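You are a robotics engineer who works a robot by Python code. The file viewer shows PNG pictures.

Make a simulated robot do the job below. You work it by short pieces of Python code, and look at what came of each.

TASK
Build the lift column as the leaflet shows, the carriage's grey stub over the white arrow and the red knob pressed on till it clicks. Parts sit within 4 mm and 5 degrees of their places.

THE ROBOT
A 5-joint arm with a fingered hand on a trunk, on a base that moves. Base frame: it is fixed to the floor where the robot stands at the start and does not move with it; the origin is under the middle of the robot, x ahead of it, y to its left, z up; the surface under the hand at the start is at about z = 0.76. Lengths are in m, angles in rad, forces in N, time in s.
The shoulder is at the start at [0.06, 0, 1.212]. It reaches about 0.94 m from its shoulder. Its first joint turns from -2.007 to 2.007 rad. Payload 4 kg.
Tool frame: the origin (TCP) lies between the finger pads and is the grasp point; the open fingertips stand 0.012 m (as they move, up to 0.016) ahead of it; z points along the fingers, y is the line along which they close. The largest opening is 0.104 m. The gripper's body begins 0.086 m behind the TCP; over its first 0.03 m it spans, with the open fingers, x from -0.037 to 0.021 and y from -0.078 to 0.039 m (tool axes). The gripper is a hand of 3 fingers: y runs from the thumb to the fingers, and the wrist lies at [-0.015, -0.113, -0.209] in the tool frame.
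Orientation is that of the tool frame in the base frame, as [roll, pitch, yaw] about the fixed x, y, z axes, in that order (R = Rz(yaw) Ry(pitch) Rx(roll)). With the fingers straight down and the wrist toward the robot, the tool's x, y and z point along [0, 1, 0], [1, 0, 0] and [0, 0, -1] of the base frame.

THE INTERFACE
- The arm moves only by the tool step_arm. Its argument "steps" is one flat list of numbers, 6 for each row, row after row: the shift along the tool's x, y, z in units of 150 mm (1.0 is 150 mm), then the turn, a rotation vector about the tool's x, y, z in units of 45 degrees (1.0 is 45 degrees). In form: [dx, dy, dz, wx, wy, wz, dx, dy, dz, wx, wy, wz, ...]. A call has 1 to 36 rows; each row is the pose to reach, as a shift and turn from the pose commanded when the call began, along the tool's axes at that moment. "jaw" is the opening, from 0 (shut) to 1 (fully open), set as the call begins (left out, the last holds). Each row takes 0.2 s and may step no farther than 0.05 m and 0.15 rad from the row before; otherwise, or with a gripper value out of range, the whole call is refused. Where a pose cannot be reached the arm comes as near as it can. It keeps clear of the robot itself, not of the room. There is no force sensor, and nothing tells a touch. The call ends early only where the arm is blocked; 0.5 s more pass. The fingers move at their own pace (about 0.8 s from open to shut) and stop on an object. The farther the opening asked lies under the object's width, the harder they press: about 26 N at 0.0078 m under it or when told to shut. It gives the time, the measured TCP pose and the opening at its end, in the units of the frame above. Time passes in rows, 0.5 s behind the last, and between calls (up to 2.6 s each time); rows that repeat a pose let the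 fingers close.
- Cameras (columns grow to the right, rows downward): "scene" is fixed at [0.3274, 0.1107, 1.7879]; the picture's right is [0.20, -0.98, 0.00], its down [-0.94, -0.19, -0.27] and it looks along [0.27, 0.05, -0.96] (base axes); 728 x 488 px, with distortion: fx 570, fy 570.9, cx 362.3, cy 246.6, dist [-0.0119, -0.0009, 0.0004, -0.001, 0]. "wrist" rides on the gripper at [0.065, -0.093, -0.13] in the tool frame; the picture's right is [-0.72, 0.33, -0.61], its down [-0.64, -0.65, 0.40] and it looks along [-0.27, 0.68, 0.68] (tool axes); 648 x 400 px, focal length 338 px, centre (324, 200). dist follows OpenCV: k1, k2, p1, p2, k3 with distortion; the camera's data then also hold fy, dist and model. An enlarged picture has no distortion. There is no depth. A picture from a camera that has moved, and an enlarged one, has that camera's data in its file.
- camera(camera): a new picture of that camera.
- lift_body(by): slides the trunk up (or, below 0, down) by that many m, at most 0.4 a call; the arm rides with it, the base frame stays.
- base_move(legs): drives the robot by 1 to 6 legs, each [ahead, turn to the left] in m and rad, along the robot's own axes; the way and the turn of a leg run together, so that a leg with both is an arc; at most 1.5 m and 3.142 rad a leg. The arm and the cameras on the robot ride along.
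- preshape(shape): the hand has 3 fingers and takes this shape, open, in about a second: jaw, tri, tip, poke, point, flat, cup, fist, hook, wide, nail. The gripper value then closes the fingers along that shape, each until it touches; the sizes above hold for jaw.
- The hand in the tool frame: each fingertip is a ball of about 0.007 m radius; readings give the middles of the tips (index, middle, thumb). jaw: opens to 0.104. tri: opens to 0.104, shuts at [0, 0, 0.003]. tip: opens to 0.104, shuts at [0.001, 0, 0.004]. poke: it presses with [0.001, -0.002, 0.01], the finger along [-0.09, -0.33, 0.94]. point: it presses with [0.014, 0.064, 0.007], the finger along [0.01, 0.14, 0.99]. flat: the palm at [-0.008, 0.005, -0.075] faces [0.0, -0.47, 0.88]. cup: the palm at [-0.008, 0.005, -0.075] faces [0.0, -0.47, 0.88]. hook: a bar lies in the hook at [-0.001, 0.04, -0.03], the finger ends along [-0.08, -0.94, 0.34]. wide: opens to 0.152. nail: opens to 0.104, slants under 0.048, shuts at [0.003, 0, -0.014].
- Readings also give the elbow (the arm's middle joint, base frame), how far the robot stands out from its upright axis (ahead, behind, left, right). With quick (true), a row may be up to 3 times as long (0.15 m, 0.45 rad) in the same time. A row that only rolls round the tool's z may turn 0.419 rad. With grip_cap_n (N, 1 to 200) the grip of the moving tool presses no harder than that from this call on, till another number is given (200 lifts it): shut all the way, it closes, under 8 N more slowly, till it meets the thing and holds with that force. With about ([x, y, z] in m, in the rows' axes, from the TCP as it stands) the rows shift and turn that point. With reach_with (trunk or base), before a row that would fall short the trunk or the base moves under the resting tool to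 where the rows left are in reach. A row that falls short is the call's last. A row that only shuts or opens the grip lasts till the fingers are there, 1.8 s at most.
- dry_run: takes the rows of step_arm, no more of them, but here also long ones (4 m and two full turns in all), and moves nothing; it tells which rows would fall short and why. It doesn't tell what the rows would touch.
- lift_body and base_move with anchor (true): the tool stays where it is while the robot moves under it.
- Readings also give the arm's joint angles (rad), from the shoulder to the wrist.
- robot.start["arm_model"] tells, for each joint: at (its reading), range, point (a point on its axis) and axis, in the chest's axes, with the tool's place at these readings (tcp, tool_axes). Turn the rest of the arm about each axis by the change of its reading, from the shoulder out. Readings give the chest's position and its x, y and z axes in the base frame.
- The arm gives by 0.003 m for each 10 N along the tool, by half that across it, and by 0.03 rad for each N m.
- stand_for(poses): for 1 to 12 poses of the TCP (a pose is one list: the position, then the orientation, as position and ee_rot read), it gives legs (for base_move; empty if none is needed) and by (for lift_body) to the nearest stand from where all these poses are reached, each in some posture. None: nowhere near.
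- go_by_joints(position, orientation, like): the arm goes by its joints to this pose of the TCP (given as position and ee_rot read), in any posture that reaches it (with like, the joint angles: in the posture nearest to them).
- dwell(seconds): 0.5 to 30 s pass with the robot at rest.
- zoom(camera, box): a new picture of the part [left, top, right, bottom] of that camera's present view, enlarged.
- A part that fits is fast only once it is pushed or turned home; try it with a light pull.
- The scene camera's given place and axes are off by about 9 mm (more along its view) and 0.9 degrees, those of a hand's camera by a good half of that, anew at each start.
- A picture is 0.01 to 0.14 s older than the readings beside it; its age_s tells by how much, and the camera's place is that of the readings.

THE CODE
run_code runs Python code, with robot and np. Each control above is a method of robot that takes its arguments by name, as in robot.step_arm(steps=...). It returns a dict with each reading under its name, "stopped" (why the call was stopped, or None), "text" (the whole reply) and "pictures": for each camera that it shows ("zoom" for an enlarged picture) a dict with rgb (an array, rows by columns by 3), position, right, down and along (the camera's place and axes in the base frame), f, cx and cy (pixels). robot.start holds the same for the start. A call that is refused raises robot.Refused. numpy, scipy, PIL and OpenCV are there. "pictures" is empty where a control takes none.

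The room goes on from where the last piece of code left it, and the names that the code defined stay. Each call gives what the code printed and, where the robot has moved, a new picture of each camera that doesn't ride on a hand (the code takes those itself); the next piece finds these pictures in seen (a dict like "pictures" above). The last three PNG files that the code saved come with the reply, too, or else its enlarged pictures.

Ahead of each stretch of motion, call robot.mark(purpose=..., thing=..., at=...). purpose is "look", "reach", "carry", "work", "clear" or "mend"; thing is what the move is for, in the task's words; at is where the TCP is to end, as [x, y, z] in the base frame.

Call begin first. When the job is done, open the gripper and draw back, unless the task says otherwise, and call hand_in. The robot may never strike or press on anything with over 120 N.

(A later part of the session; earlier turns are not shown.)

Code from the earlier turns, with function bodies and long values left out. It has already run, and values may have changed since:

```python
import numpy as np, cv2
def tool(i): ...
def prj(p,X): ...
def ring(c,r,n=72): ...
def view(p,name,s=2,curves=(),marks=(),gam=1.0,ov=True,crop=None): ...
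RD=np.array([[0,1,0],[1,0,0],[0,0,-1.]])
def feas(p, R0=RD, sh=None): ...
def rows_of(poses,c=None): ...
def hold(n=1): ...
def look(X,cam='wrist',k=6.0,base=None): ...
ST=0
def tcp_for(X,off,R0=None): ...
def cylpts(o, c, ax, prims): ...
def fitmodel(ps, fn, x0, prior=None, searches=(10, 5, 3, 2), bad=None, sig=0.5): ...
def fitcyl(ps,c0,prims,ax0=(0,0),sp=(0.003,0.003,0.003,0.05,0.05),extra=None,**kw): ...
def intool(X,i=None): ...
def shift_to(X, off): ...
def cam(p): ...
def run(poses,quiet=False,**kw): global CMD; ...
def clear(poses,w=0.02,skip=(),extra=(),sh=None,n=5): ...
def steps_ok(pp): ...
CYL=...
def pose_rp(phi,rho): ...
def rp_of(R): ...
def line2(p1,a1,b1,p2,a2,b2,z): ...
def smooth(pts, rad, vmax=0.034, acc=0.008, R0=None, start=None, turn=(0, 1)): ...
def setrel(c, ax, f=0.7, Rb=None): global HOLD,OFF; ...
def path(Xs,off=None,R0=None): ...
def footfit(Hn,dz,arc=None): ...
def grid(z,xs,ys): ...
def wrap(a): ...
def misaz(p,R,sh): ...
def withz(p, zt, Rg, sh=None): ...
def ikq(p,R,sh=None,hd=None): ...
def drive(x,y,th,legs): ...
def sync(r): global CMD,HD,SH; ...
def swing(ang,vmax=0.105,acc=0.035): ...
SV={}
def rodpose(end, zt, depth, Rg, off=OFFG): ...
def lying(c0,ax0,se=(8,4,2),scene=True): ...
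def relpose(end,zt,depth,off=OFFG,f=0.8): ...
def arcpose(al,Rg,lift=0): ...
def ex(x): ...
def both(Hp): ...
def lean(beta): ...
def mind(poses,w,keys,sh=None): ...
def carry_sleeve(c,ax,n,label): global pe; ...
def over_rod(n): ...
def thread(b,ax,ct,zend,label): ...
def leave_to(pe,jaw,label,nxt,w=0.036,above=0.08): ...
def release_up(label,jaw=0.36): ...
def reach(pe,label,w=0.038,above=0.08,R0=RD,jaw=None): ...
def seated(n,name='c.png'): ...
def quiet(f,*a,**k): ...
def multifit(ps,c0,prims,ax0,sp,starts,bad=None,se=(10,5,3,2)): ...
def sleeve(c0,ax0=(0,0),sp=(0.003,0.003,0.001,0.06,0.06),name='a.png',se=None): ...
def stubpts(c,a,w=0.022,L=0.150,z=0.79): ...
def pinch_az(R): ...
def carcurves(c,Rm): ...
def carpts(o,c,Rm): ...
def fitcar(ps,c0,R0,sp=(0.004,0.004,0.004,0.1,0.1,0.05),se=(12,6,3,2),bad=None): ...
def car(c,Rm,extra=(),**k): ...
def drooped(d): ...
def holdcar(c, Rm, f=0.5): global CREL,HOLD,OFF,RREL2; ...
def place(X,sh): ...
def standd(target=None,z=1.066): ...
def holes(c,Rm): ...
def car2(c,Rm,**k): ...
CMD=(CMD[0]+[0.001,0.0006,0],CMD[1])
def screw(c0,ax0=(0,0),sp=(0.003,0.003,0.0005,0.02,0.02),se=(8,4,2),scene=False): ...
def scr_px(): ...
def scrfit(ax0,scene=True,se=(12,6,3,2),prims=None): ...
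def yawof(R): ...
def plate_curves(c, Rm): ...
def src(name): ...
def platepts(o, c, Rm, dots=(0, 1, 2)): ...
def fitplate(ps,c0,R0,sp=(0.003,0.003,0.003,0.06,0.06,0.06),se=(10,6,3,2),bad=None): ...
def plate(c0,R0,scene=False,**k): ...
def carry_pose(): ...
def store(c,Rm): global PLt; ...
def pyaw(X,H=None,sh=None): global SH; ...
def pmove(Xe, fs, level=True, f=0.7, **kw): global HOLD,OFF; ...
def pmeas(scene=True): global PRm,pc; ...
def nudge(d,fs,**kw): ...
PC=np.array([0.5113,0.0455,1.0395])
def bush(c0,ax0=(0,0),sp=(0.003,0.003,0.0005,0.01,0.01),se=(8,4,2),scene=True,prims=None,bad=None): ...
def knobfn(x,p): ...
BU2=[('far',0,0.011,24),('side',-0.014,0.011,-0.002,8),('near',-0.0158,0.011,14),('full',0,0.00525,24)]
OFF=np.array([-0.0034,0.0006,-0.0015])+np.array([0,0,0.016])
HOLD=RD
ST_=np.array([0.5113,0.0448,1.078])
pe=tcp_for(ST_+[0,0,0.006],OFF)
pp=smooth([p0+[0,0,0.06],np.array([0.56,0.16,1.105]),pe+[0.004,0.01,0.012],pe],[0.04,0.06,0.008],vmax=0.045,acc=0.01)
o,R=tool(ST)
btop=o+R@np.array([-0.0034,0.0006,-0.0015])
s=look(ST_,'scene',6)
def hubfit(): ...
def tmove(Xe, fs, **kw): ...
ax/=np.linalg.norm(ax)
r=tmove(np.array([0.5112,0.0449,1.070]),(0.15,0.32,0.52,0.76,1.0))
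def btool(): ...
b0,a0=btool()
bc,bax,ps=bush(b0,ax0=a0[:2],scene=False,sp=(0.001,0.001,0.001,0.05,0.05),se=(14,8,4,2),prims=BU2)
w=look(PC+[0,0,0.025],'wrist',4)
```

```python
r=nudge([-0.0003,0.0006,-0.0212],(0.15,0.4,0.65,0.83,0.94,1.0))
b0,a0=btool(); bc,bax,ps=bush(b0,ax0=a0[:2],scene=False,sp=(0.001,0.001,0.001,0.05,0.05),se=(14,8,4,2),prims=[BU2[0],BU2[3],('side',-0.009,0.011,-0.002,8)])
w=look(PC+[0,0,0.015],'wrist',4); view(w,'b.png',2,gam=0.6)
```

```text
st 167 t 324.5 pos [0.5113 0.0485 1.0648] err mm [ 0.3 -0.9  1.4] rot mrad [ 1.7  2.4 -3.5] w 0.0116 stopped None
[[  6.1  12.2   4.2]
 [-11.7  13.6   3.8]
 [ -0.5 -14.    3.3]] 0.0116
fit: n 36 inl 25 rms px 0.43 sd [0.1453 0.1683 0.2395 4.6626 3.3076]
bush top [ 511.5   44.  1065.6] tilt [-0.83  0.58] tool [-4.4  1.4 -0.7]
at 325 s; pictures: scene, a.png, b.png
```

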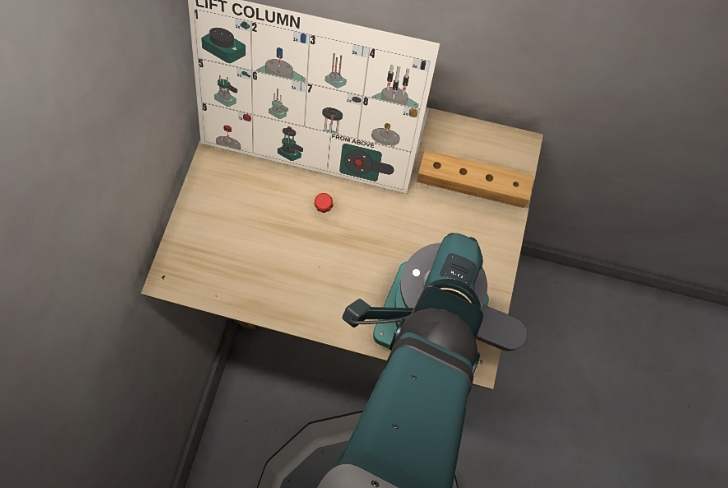

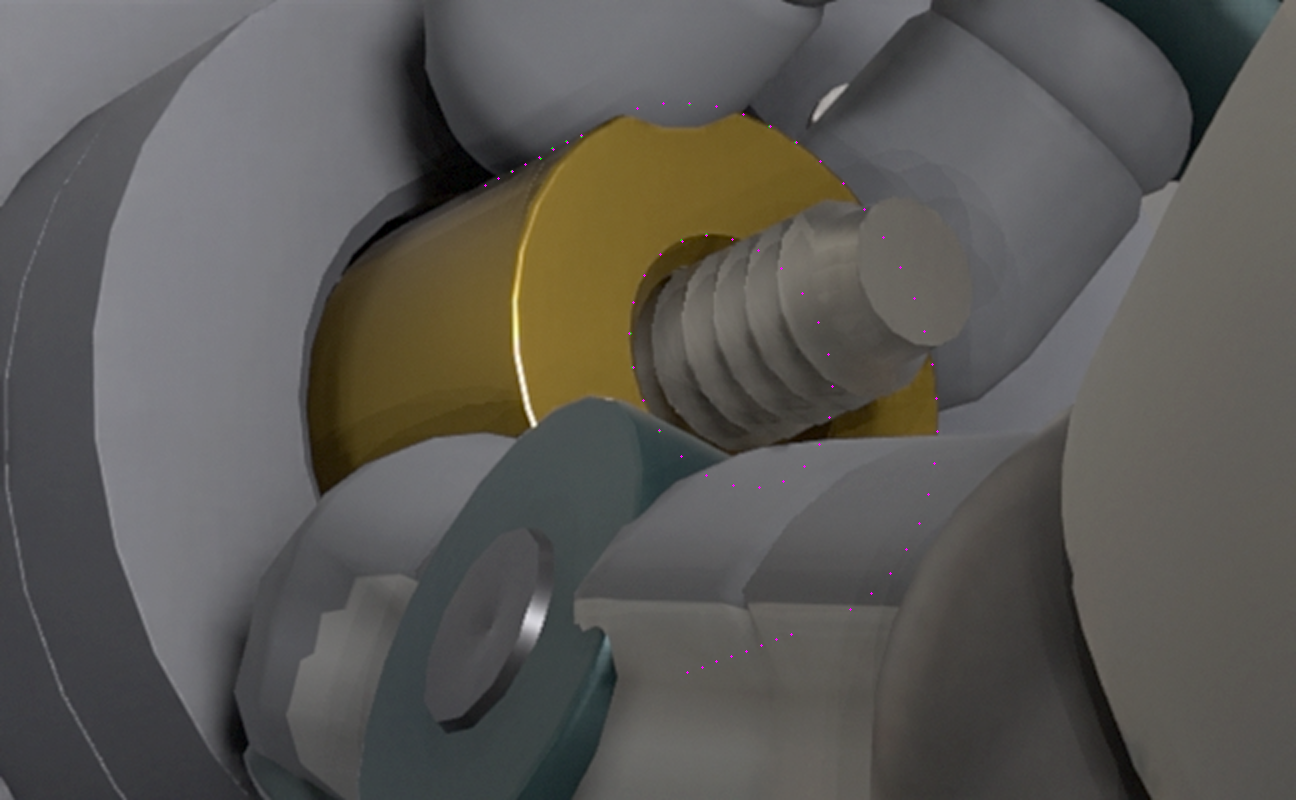

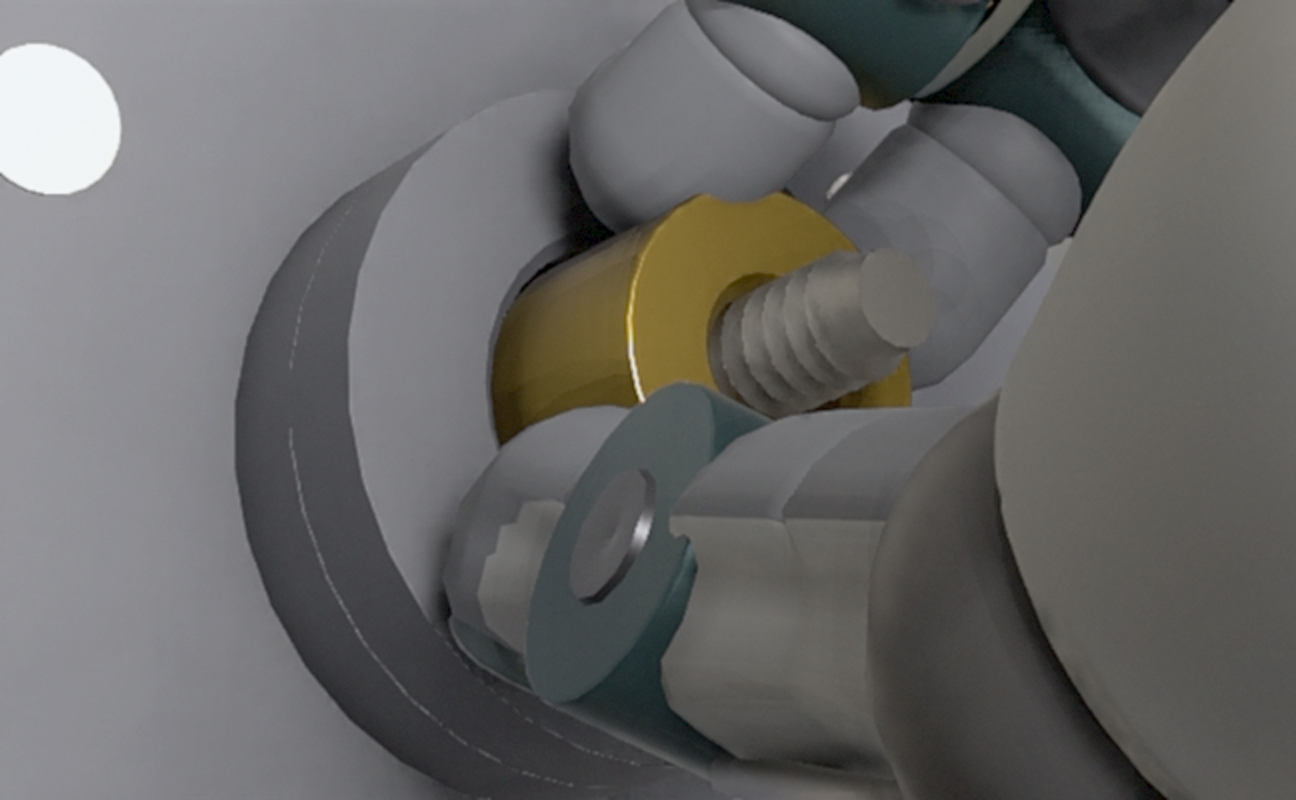

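```python
p0=CMD[0].copy()
robot.mark(purpose='clear',thing='brass bushing',at=[float(x) for x in p0+[0,0,0.045]])
pp=[(p0+[0,0,dz],feas(p0+[0,0,dz],HOLD)) for dz in (0.0015,0.0022,0.0025,0.006,0.014)]
r=run(pp,jaw=0.32); print(np.array(r['fingertips'])*1e3,r['width'])
w=look(PC+[0,0,0.02],'wrist',5)
view(w,'b.png',2,gam=0.6,curves=[ring(np.array([0.5113,0.045,z]),0.011) for z in (1.061,)]+[ring(np.array([0.5113,0.0451,1.0532]),0.022)])
```

```text
st 168 t 325.9 pos [0.5116 0.0493 1.077 ] err mm [ 0.5 -0.1 -0.4] rot mrad [ 1.3  1.3 -2.2] w 0.0341 stopped None
[[  5.6  24.7   4. ]
 [-11.2  23.8   4.1]
 [  0.5 -24.5   2.5]] 0.0341
at 326 s; pictures: scene, b.png
```

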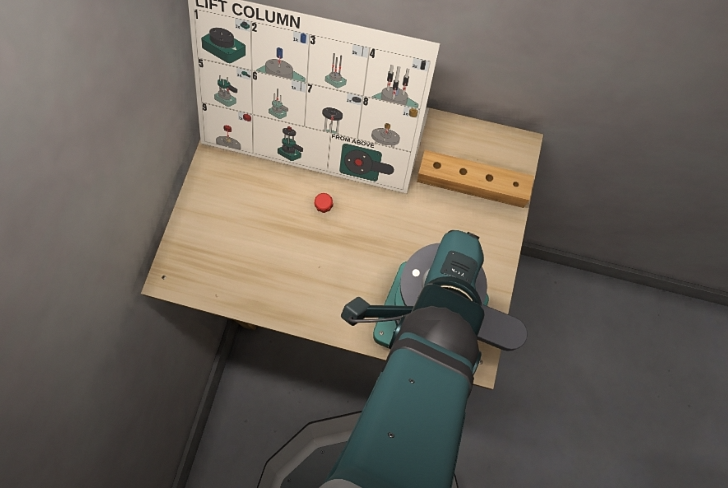

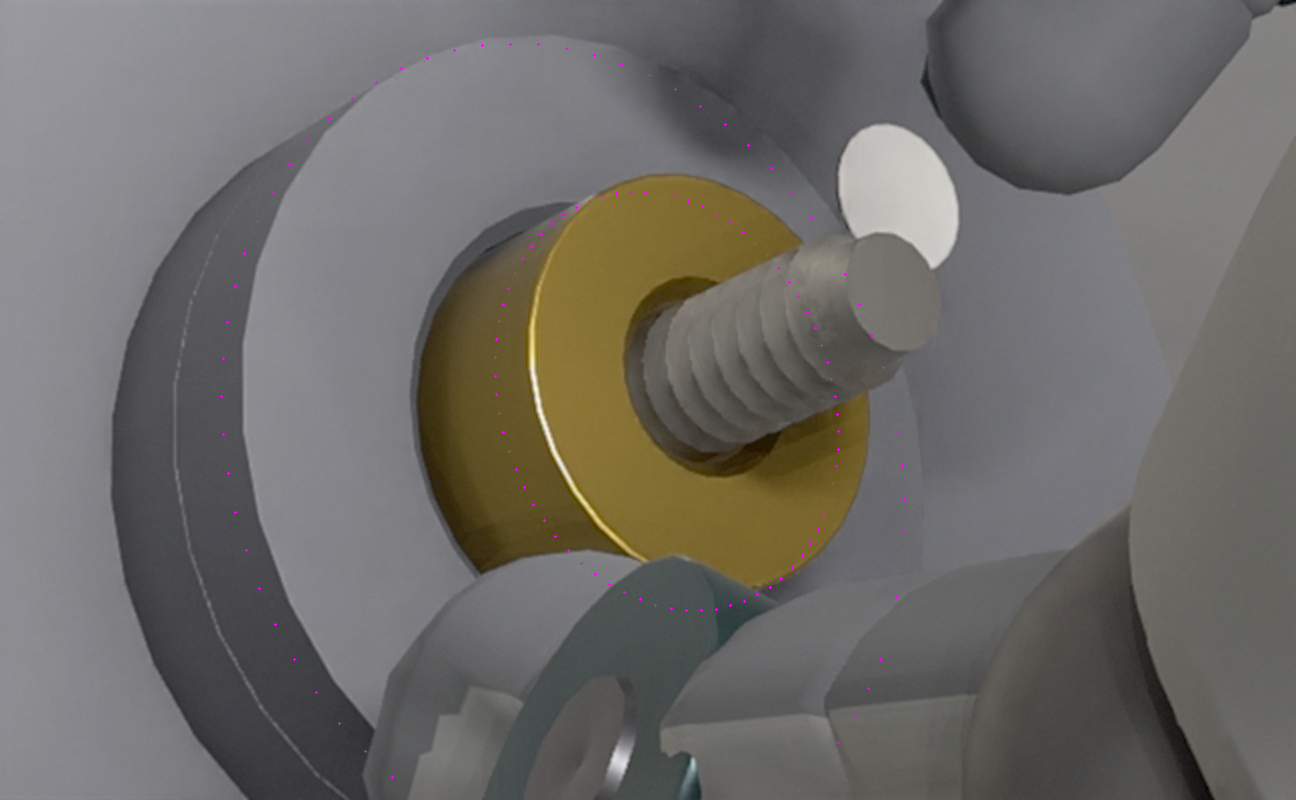

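```python
w=look(PC+[0,0,0.02],'wrist',5)
hc,_,cv=fitcyl([w],np.array([0.5122,0.0446,1.0532]),[('full',0,0.022,60)],sp=(0.003,0.003,0.0001,0.001,0.001),searches=(12,6,3,2))
b1,_,cv1=fitcyl([w],hc+[0,0,0.009],[('full',0,0.0109,50),('full',0,0.00525,30)],sp=(0.0002,0.0002,0.003,0.001,0.001),searches=(12,6,3,2))
t1,_,cv2_=fitcyl([w],hc+[0,0,0.025],[('full',0,0.0029,30)],sp=(0.0002,0.0002,0.003,0.001,0.001),searches=(14,6,3,2))
print(hc,b1,t1,(b1-hc)*1e3,(t1-b1)*1e3); view(w,'a.png',2,gam=0.6,curves=[cv[0],cv1[0],cv2_[0]])
p=SV['plate3']; hp=np.array([0.5416,0.4778,0.7914])
uv=prj(p,hp); u,v=int(uv[0]),int(uv[1])
view(p,'b.png',8,gam=0.45,curves=[ring(hp,0.0122),ring(hp-[0,0,0.007],0.0065),ring(hp-[0,0,0.007],0.0113)],crop=(max(u-80,0),max(v-50,0),u+80,v+50))
```

```text
fit: n 37 inl 24 rms px 0.39 sd [0.0566 0.0464 0.0948 0.9348 0.9747]
fit: n 72 inl 61 rms px 0.38 sd [0.0648 0.0776 0.1207 0.9549 0.9566]
fit: n 29 inl 23 rms px 0.56 sd [0.1233 0.1504 0.2036 0.9982 0.9979]
[0.5122 0.0442 1.0533] [0.512  0.0445 1.0631] [0.5121 0.0443 1.0786] [-0.2002  0.3566  9.835 ] [ 0.1019 -0.204  15.4405]
at 326 s; pictures: a.png, b.png
```

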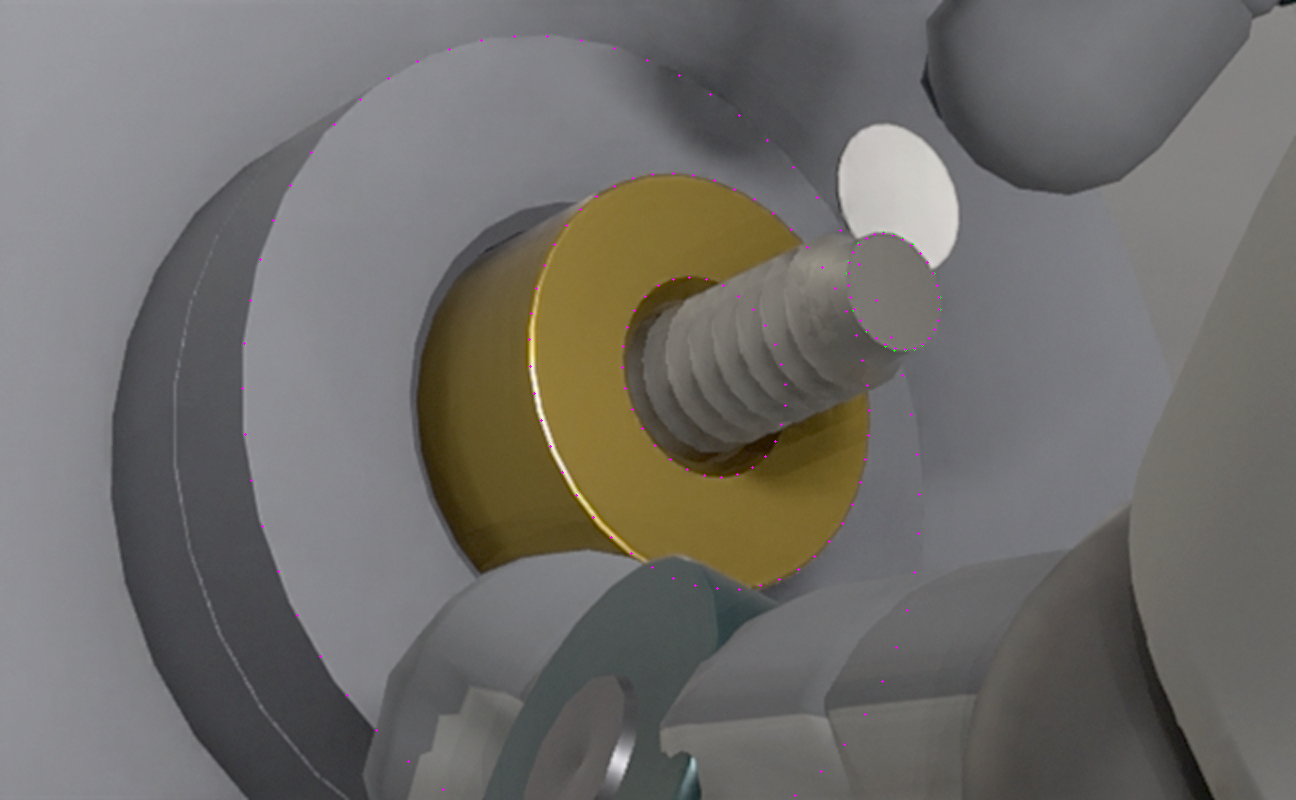

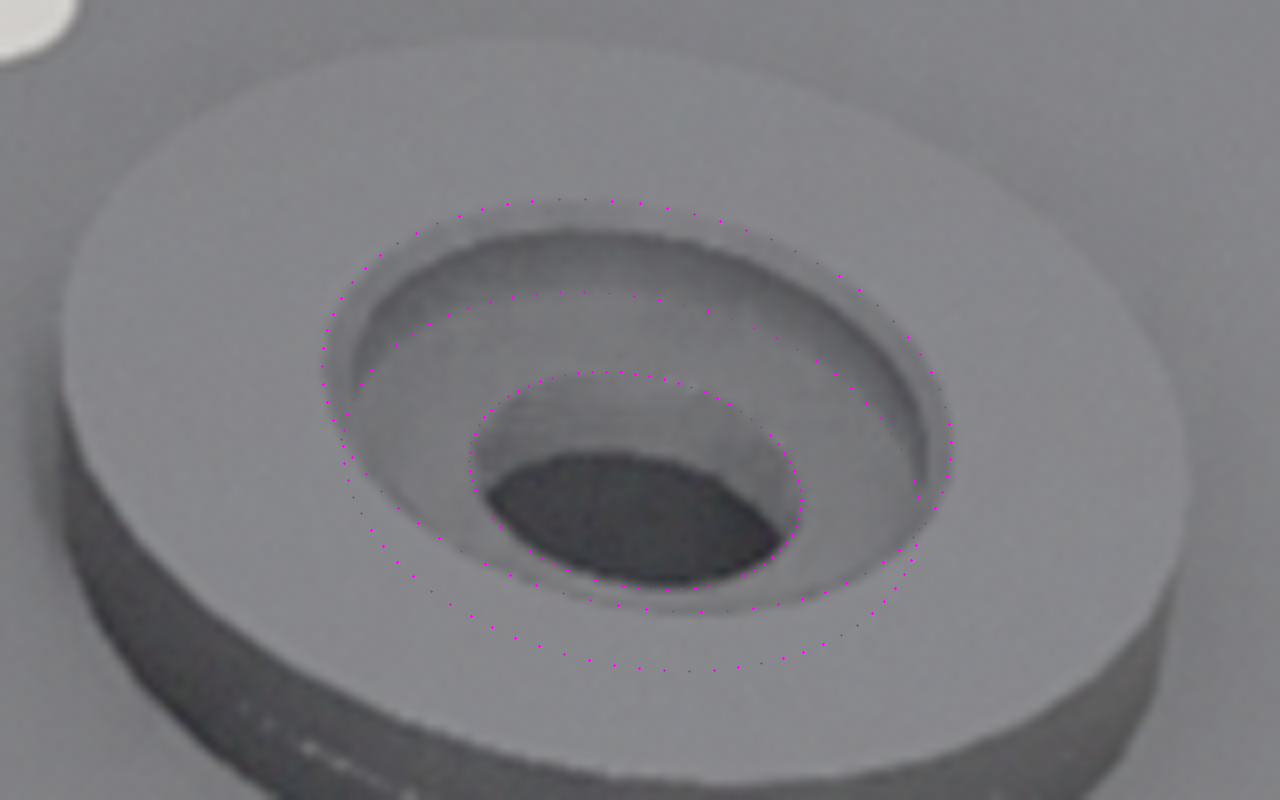

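```python
HUBC=hc.copy(); BT=b1.copy(); STIP=t1.copy()
kp=[SV['knob5'],SV['knob4'],SV['knob3'],SV['s_knob2']]
def kfn(x,p):
    X,T,K=cylpts(cam(p)[0],x[:3],np.array([0,0,1.]),[('far',0,x[3],36),('near',0,x[3],30)])
    return X,T
x0=np.array([0.6958,0.2675,0.778,0.0165])
x=fitmodel(kp,kfn,x0,lambda x:(x-x0)/np.array([0.003,0.003,0.004,0.002]),searches=(8,5,3,2)); print(x)
KN=x.copy()
for p,n in zip([kp[0],kp[1],kp[3]],'abc'):
    view(p,n+'.png',2,gam=0.7,curves=[kfn(x,p)[0],ring(np.r_[x[:2],0.7612],0.0178),ring(np.r_[x[:2],x[2]+0.002],0.0138)])
```

```text
fit: n 242 inl 175 rms px 0.55 sd [0.045  0.0189 0.0553 0.0134]
[0.6962 0.2676 0.7783 0.0167]
at 326 s; pictures: a.png, b.png, c.png
```

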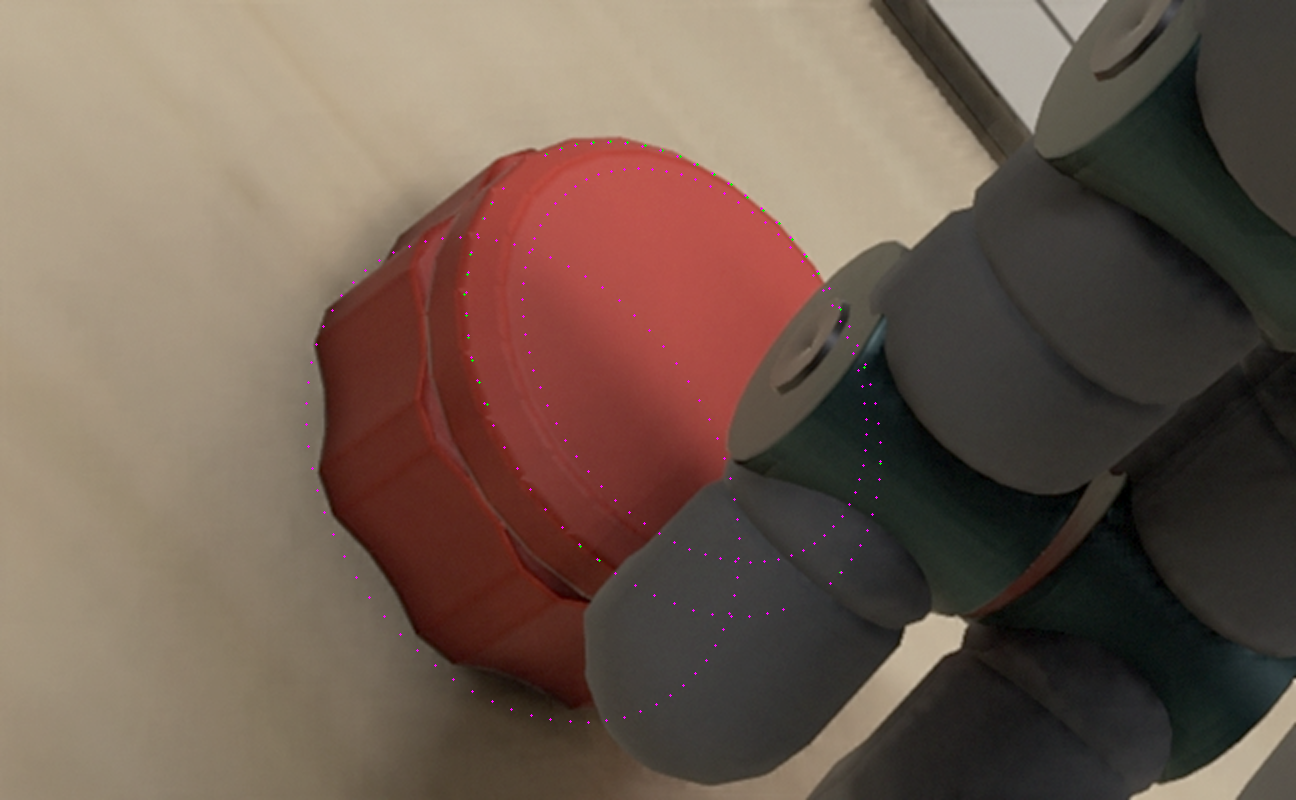

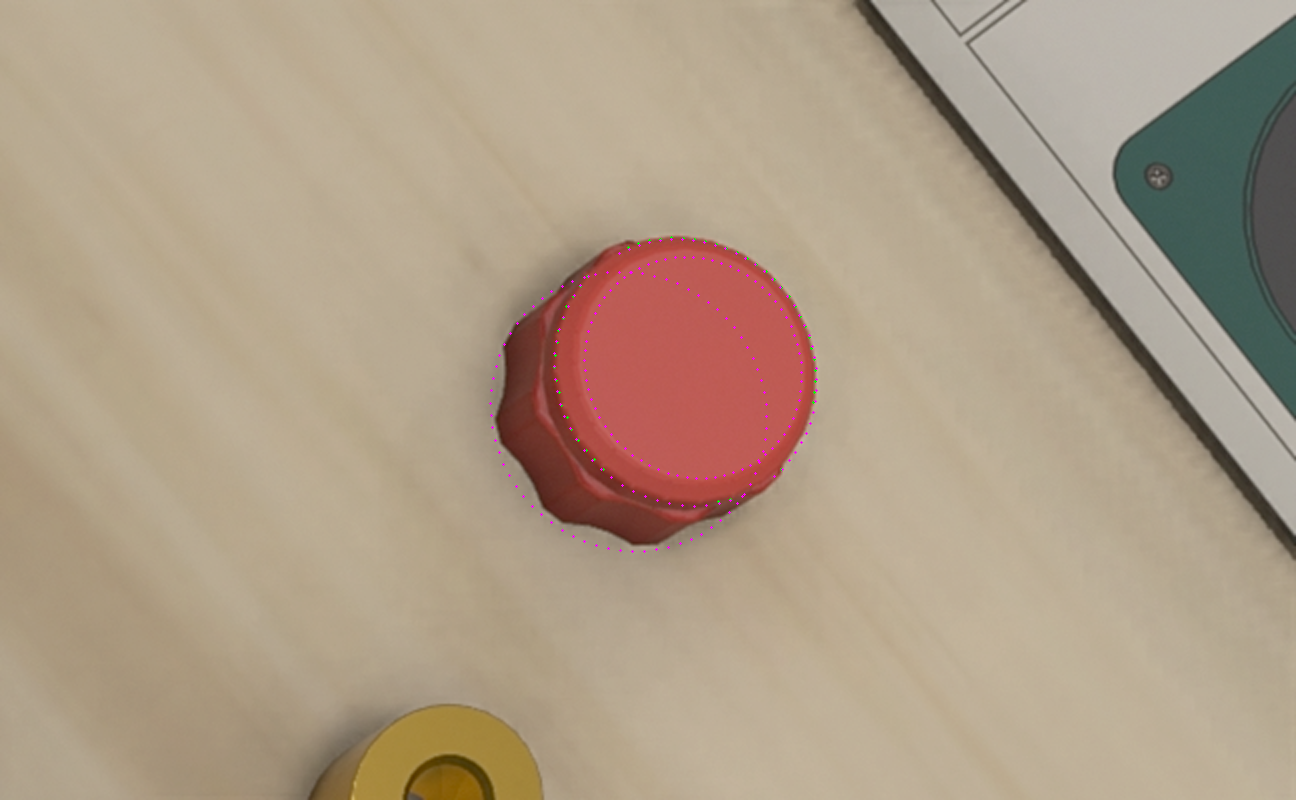

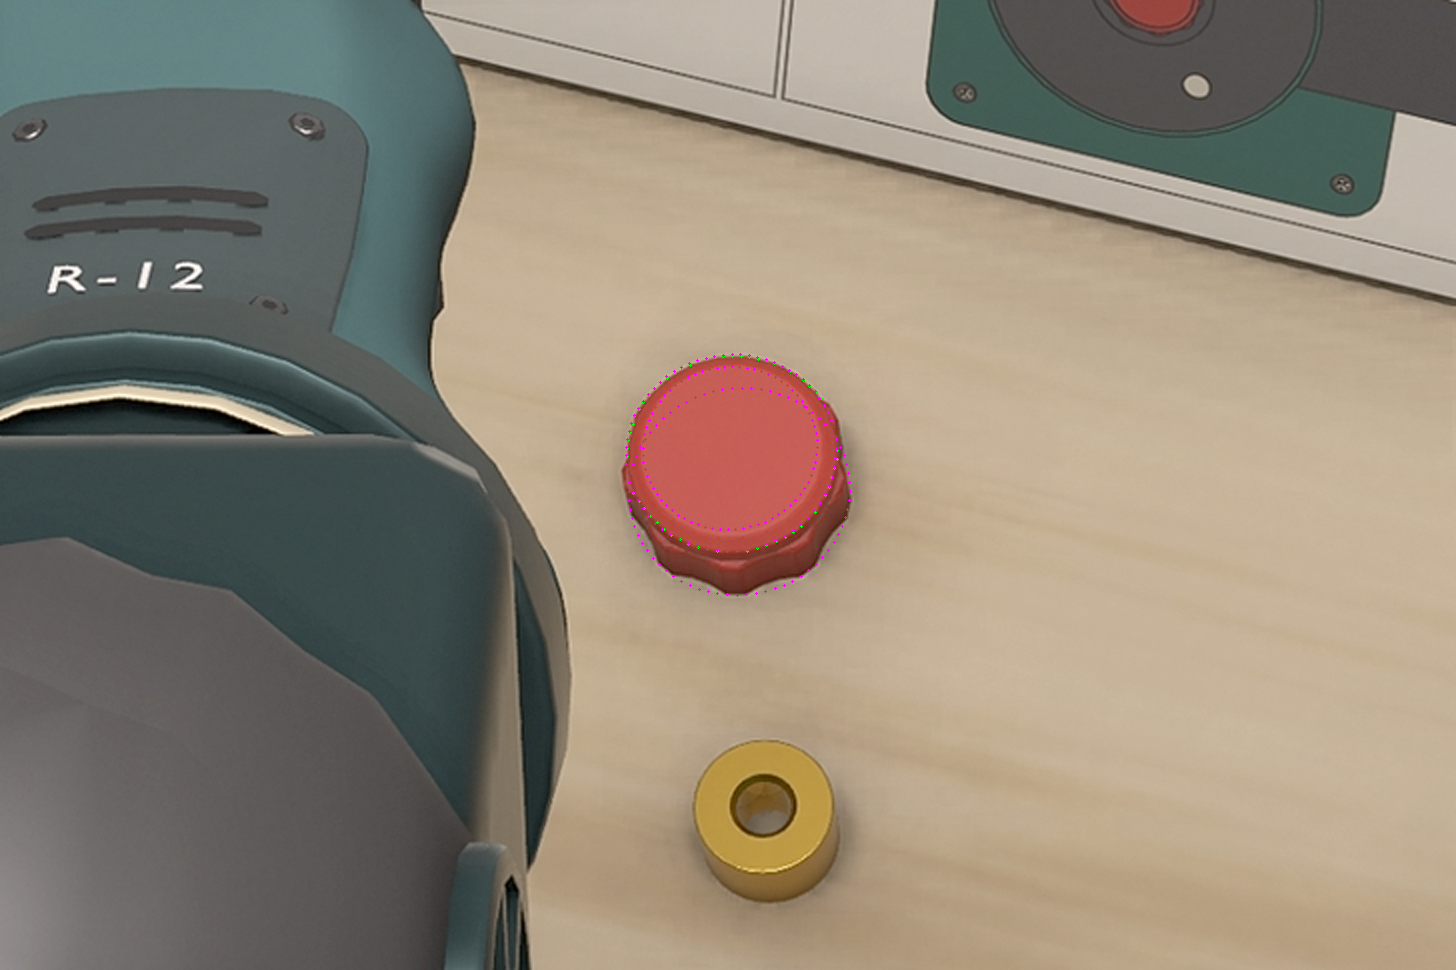

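```python
CYL['bush']=(HUBC*[1,1,0],0.011,1.053,1.063); CYL['knob']=([0.6962,0.2676],0.018,0.76,0.780)
kc=np.array([0.6962,0.2676,0.780])
GK=np.array([-0.002,0.0,-0.006])
pg=tcp_for(kc,GK,RD); print(pg)
pe=pg+[0,0,0.03]
p0=CMD[0].copy()
pp=smooth([p0+[0,0,0.038],np.array([0.565,0.15,1.105]),pe+[-0.012,-0.006,0.08],pe],[0.015,0.06,0.05],vmax=0.045,acc=0.011,R0=RD,turn=(0.05,0.5))
print(len(pp),steps_ok(pp)); clear(pp+[(pg,feas(pg,RD))],0.048,n=9)
print(np.round([p*1e3 for p,_ in pp[:6]]))
assert robot.dry_run(steps=rows_of(pp+[(pg,feas(pg,RD))]))['text'].startswith('every row')
```

```text
[0.6959 0.2696 0.774 ]
15 (np.float64(0.04444275509254335), np.float64(0.08025041073757848))
clear [(('fing', 'table'), 1, 15), (('thumb', 'table'), 2, 15), (('thumb', 'knob'), 5, 15), (('fing', 'knob'), 6, 15), (('fing', 'screw'), 17, 0), (('fing', 'bush'), 19, 0), (('thumb', 'screw'), 20, 0), (('thumb', 'bush'), 21, 0), (('thumb', 'hub'), 22, 0)]
[[ 511.   49. 1085.]
 [ 511.   50. 1104.]
 [ 522.   70. 1113.]
 [ 541.  105. 1109.]
 [ 563.  141. 1096.]
 [ 584.  168. 1068.]]
at 326 s; pictures: scene
```

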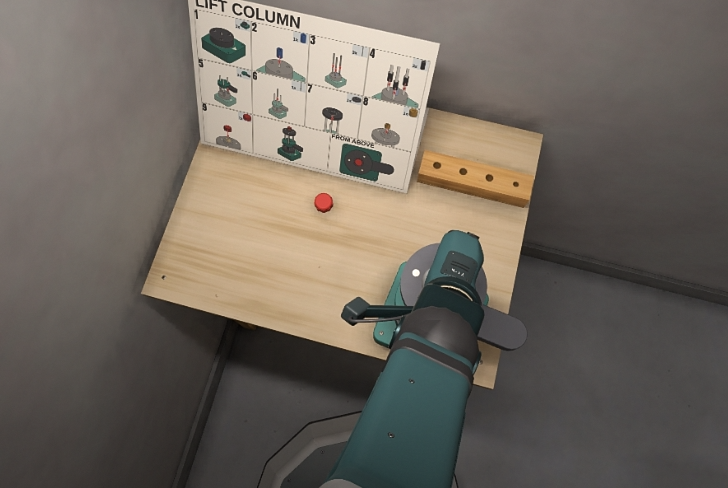

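```python
robot.mark(purpose='reach',thing='red knob',at=[float(x) for x in pg])
r=run(pp,jaw=0.46,grip_cap_n=200); HOLD=RD
KP=[('far',-0.0017,0.0167,30),('near',-0.0017,0.0167,30),('near',0,0.0146,24)]
def knob(c0,ax0=(0,0),sp=(0.003,0.003,0.0003,0.003,0.003),se=(10,6,3,2),prims=None,extra=()):
    c0=np.array(c0); ps=[look(c0-[0,0,0.008],'wrist',4.5)]+list(extra)
    c,ax,cv=fitcyl(ps,c0,KP if prims is None else prims,ax0=ax0,sp=sp,searches=se); print('knob top',np.round(c*1e3,1),'tilt',np.round(np.degrees(ax[:2]),2),'tool',np.round(intool(c)*1e3,1))
    X=cylpts(cam(ps[0])[0],c,ax,[('near',-0.0188,0.0178,30)])[0]
    view(ps[0],'a.png',2,curves=[cv[0],X],gam=0.7)
    return c,ax,ps
kc2,kax,ps=knob(kc)
s=look(HUBC+[0,0,0.01],'scene',6); SV['hubscene']=s
view(s,'b.png',2,gam=0.7,curves=[ring(STIP,0.0029),ring(BT,0.011),ring(HUBC,0.022)])
```

```text
st 169 t 329.4 pos [0.6959 0.2688 0.8037] err mm [ 0.  -0.8 -0.3] rot mrad [ 1.1 -1.6 -0.8] w 0.0464 stopped None
fit: n 77 inl 59 rms px 0.56 sd [0.0986 0.0474 0.1546 1.9864 1.9922]
knob top [696.8 267.3 778.7] tilt [ 0.56 -0.56] tool [-1.6  0.6 25.1]
at 329 s; pictures: scene, a.png, b.png
```

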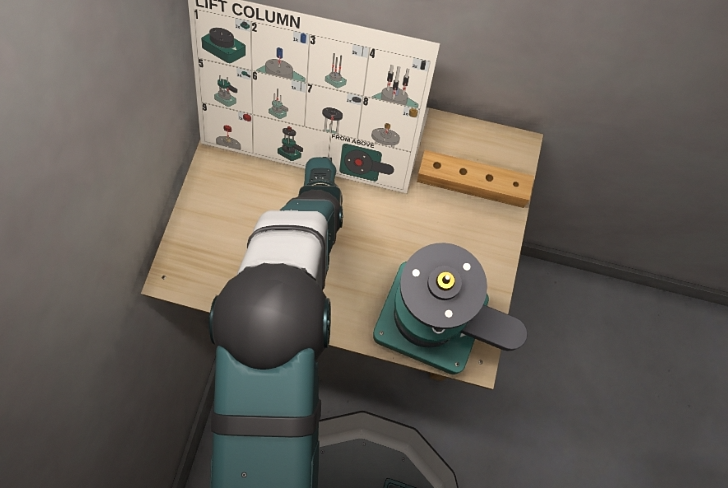

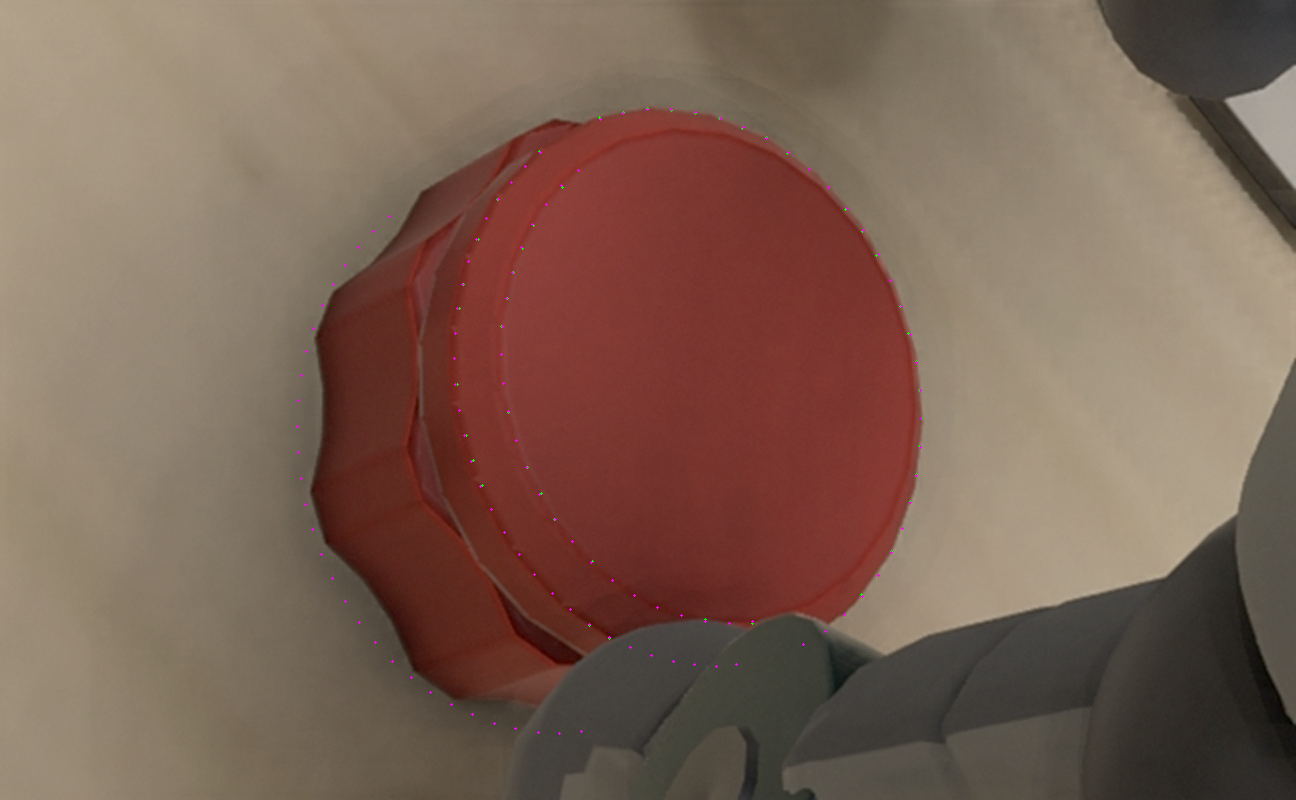

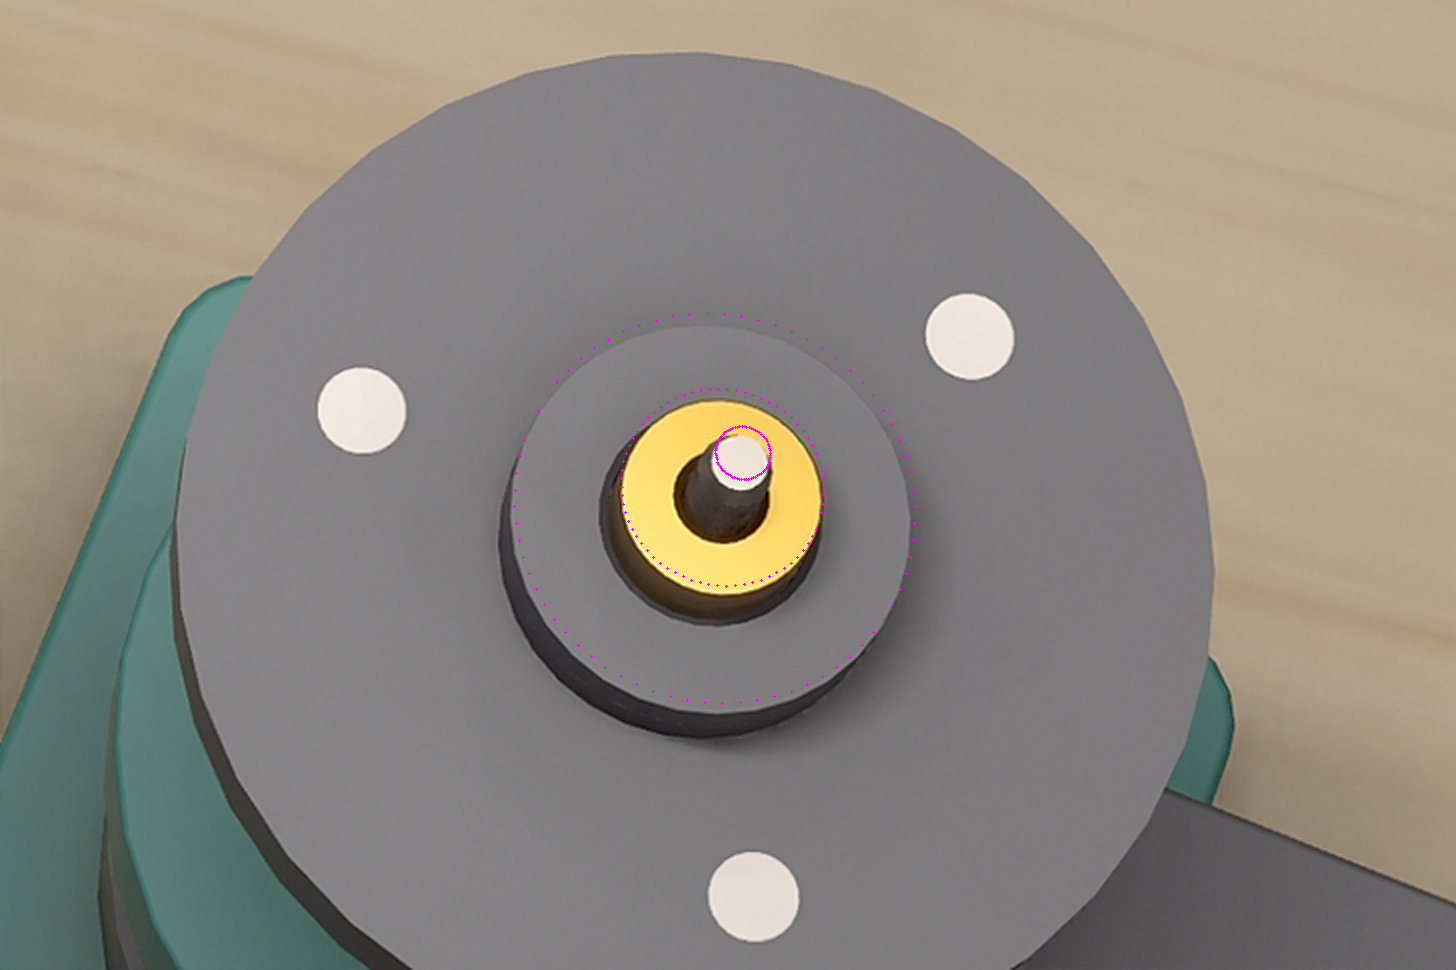

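```python
kc=np.array([0.6963,0.2675,0.7795])
GK=np.array([-0.002,0.0,-0.0055])
pe=shift_to(kc,GK); pe[:2]=0.6*pe[:2]+0.4*pg[:2]; print(pe)
pp=smooth([pe],[],vmax=0.014,acc=0.006)
assert robot.dry_run(steps=rows_of(pp))['text'].startswith('every row')
r=run(pp); print(intool(kc)*1e3)
assert np.abs(intool(kc)-GK).max()<0.0016
SV['k_open']=look(kc-[0,0,0.008],'wrist',4.5)
r=run(hold(3),jaw=0,grip_cap_n=20); print(np.array(r['fingertips'])*1e3,r['width'])
kc2,kax,ps=knob(kc,sp=(0.003,0.003,0.0005,0.05,0.05),se=(14,8,4,2))
SV['k_grip']=ps[0]
```

```text
[0.696  0.27   0.7743]
st 170 t 330.6 pos [0.6959 0.27   0.7739] err mm [-0.   0.  -0.4] rot mrad [ 2.  -0.8 -1.1] w 0.0464 stopped None
[-2.5653  0.001  -5.5774]
st 171 t 332.6 pos [0.6959 0.27   0.7741] err mm [-0.1  0.  -0.2] rot mrad [ 2.  -1.  -1.1] w 0.0257 stopped None
[[  5.4  19.4   4.2]
 [-11.2  20.3   4. ]
 [ -0.4 -23.2   3.2]] 0.0257
fit: n 67 inl 49 rms px 0.36 sd [0.1447 0.0666 0.1809 2.117  2.3366]
knob top [695.6 266.8 778.5] tilt [-0.16 -0.16] tool [-3.1 -0.8 -4.4]
at 333 s; pictures: scene, a.png
```

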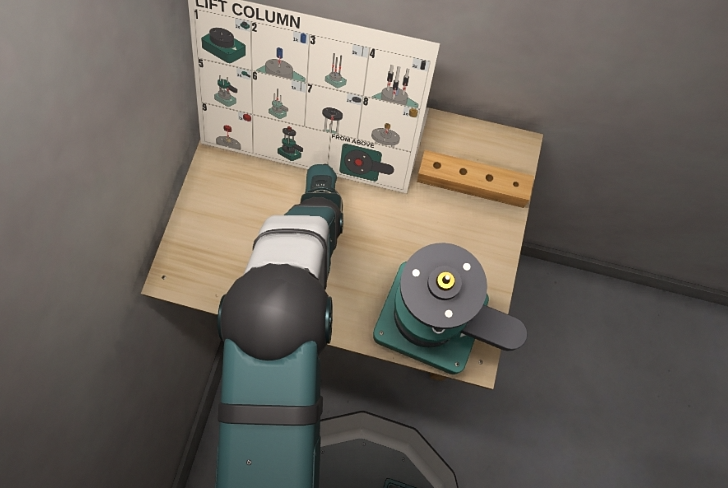

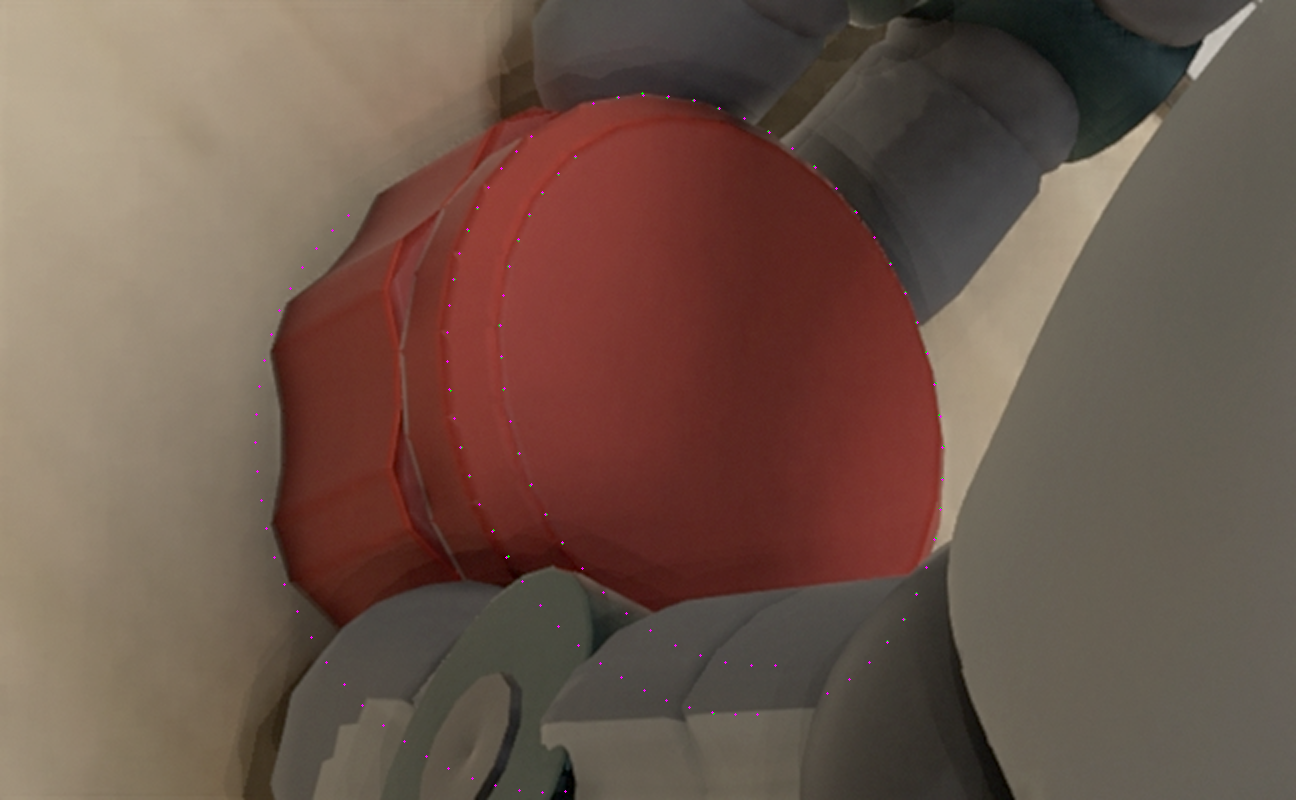

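```python
KT=np.array([-0.0028,-0.0012,-0.005]); KH=0.0185
OFF=KT+[0,0,KH]; HOLD=RD
ST_=np.array([0.5115,0.0447,1.079])
pe=tcp_for(ST_+[0,0,0.007],OFF)
p0=CMD[0].copy()
pp=smooth([p0+[0,0,0.05],np.array([0.57,0.16,1.108]),pe+[0.004,0.012,0.012],pe],[0.035,0.06,0.008],vmax=0.045,acc=0.01)
print(len(pp),steps_ok(pp)); clear(pp,0.034,skip=('knob','table'),extra=[('part',np.array([-0.003+0.011*np.cos(t),-0.001+0.011*np.sin(t),0.0065]),0.007) for t in np.arange(6)*np.pi/3],n=8)
assert robot.dry_run(steps=rows_of(pp))['text'].startswith('every row')
robot.mark(purpose='carry',thing='red knob',at=[float(x) for x in pe+[0,0,-0.02]])
r=run(pp); print(np.array(r['fingertips'])*1e3,r['width'])
o,R=tool(ST)
kc2,kax,ps=knob(o+R@KT,sp=(0.003,0.003,0.0005,0.05,0.05),se=(14,8,4,2))
w=look(HUBC+[0,0,0.015],'wrist',4); view(w,'b.png',2,gam=0.6,curves=[ring(STIP,0.0029),ring(BT,0.011),ring(HUBC,0.022)])
```

```text
16 (np.float64(0.042426731051518465), np.float64(0.07509053358172375))
clear [(('part', 'screw'), 9, 15), (('thumb', 'screw'), 18, 15), (('fing', 'screw'), 19, 15), (('part', 'bush'), 23, 15), (('fing', 'bush'), 28, 15), (('thumb', 'bush'), 28, 15), (('fing', 'leaflet'), 32, 0), (('part', 'hub'), 33, 15)]
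st 172 t 336.2 pos [0.514  0.0466 1.0999] err mm [ 0.6 -0.5  0.4] rot mrad [ 0.9 -1.9 -2.3] w 0.0253 stopped None
[[  5.4  19.4   4.2]
 [-11.2  20.3   4. ]
 [ -0.4 -23.2   3.2]] 0.0253
fit: n 67 inl 53 rms px 0.43 sd [0.0799 0.0927 0.1416 2.3978 2.3162]
knob top [ 512.8   43.6 1103.7] tilt [-0.71  1.89] tool [-3.2 -0.3 -3.9]
at 336 s; pictures: scene, a.png, b.png
```

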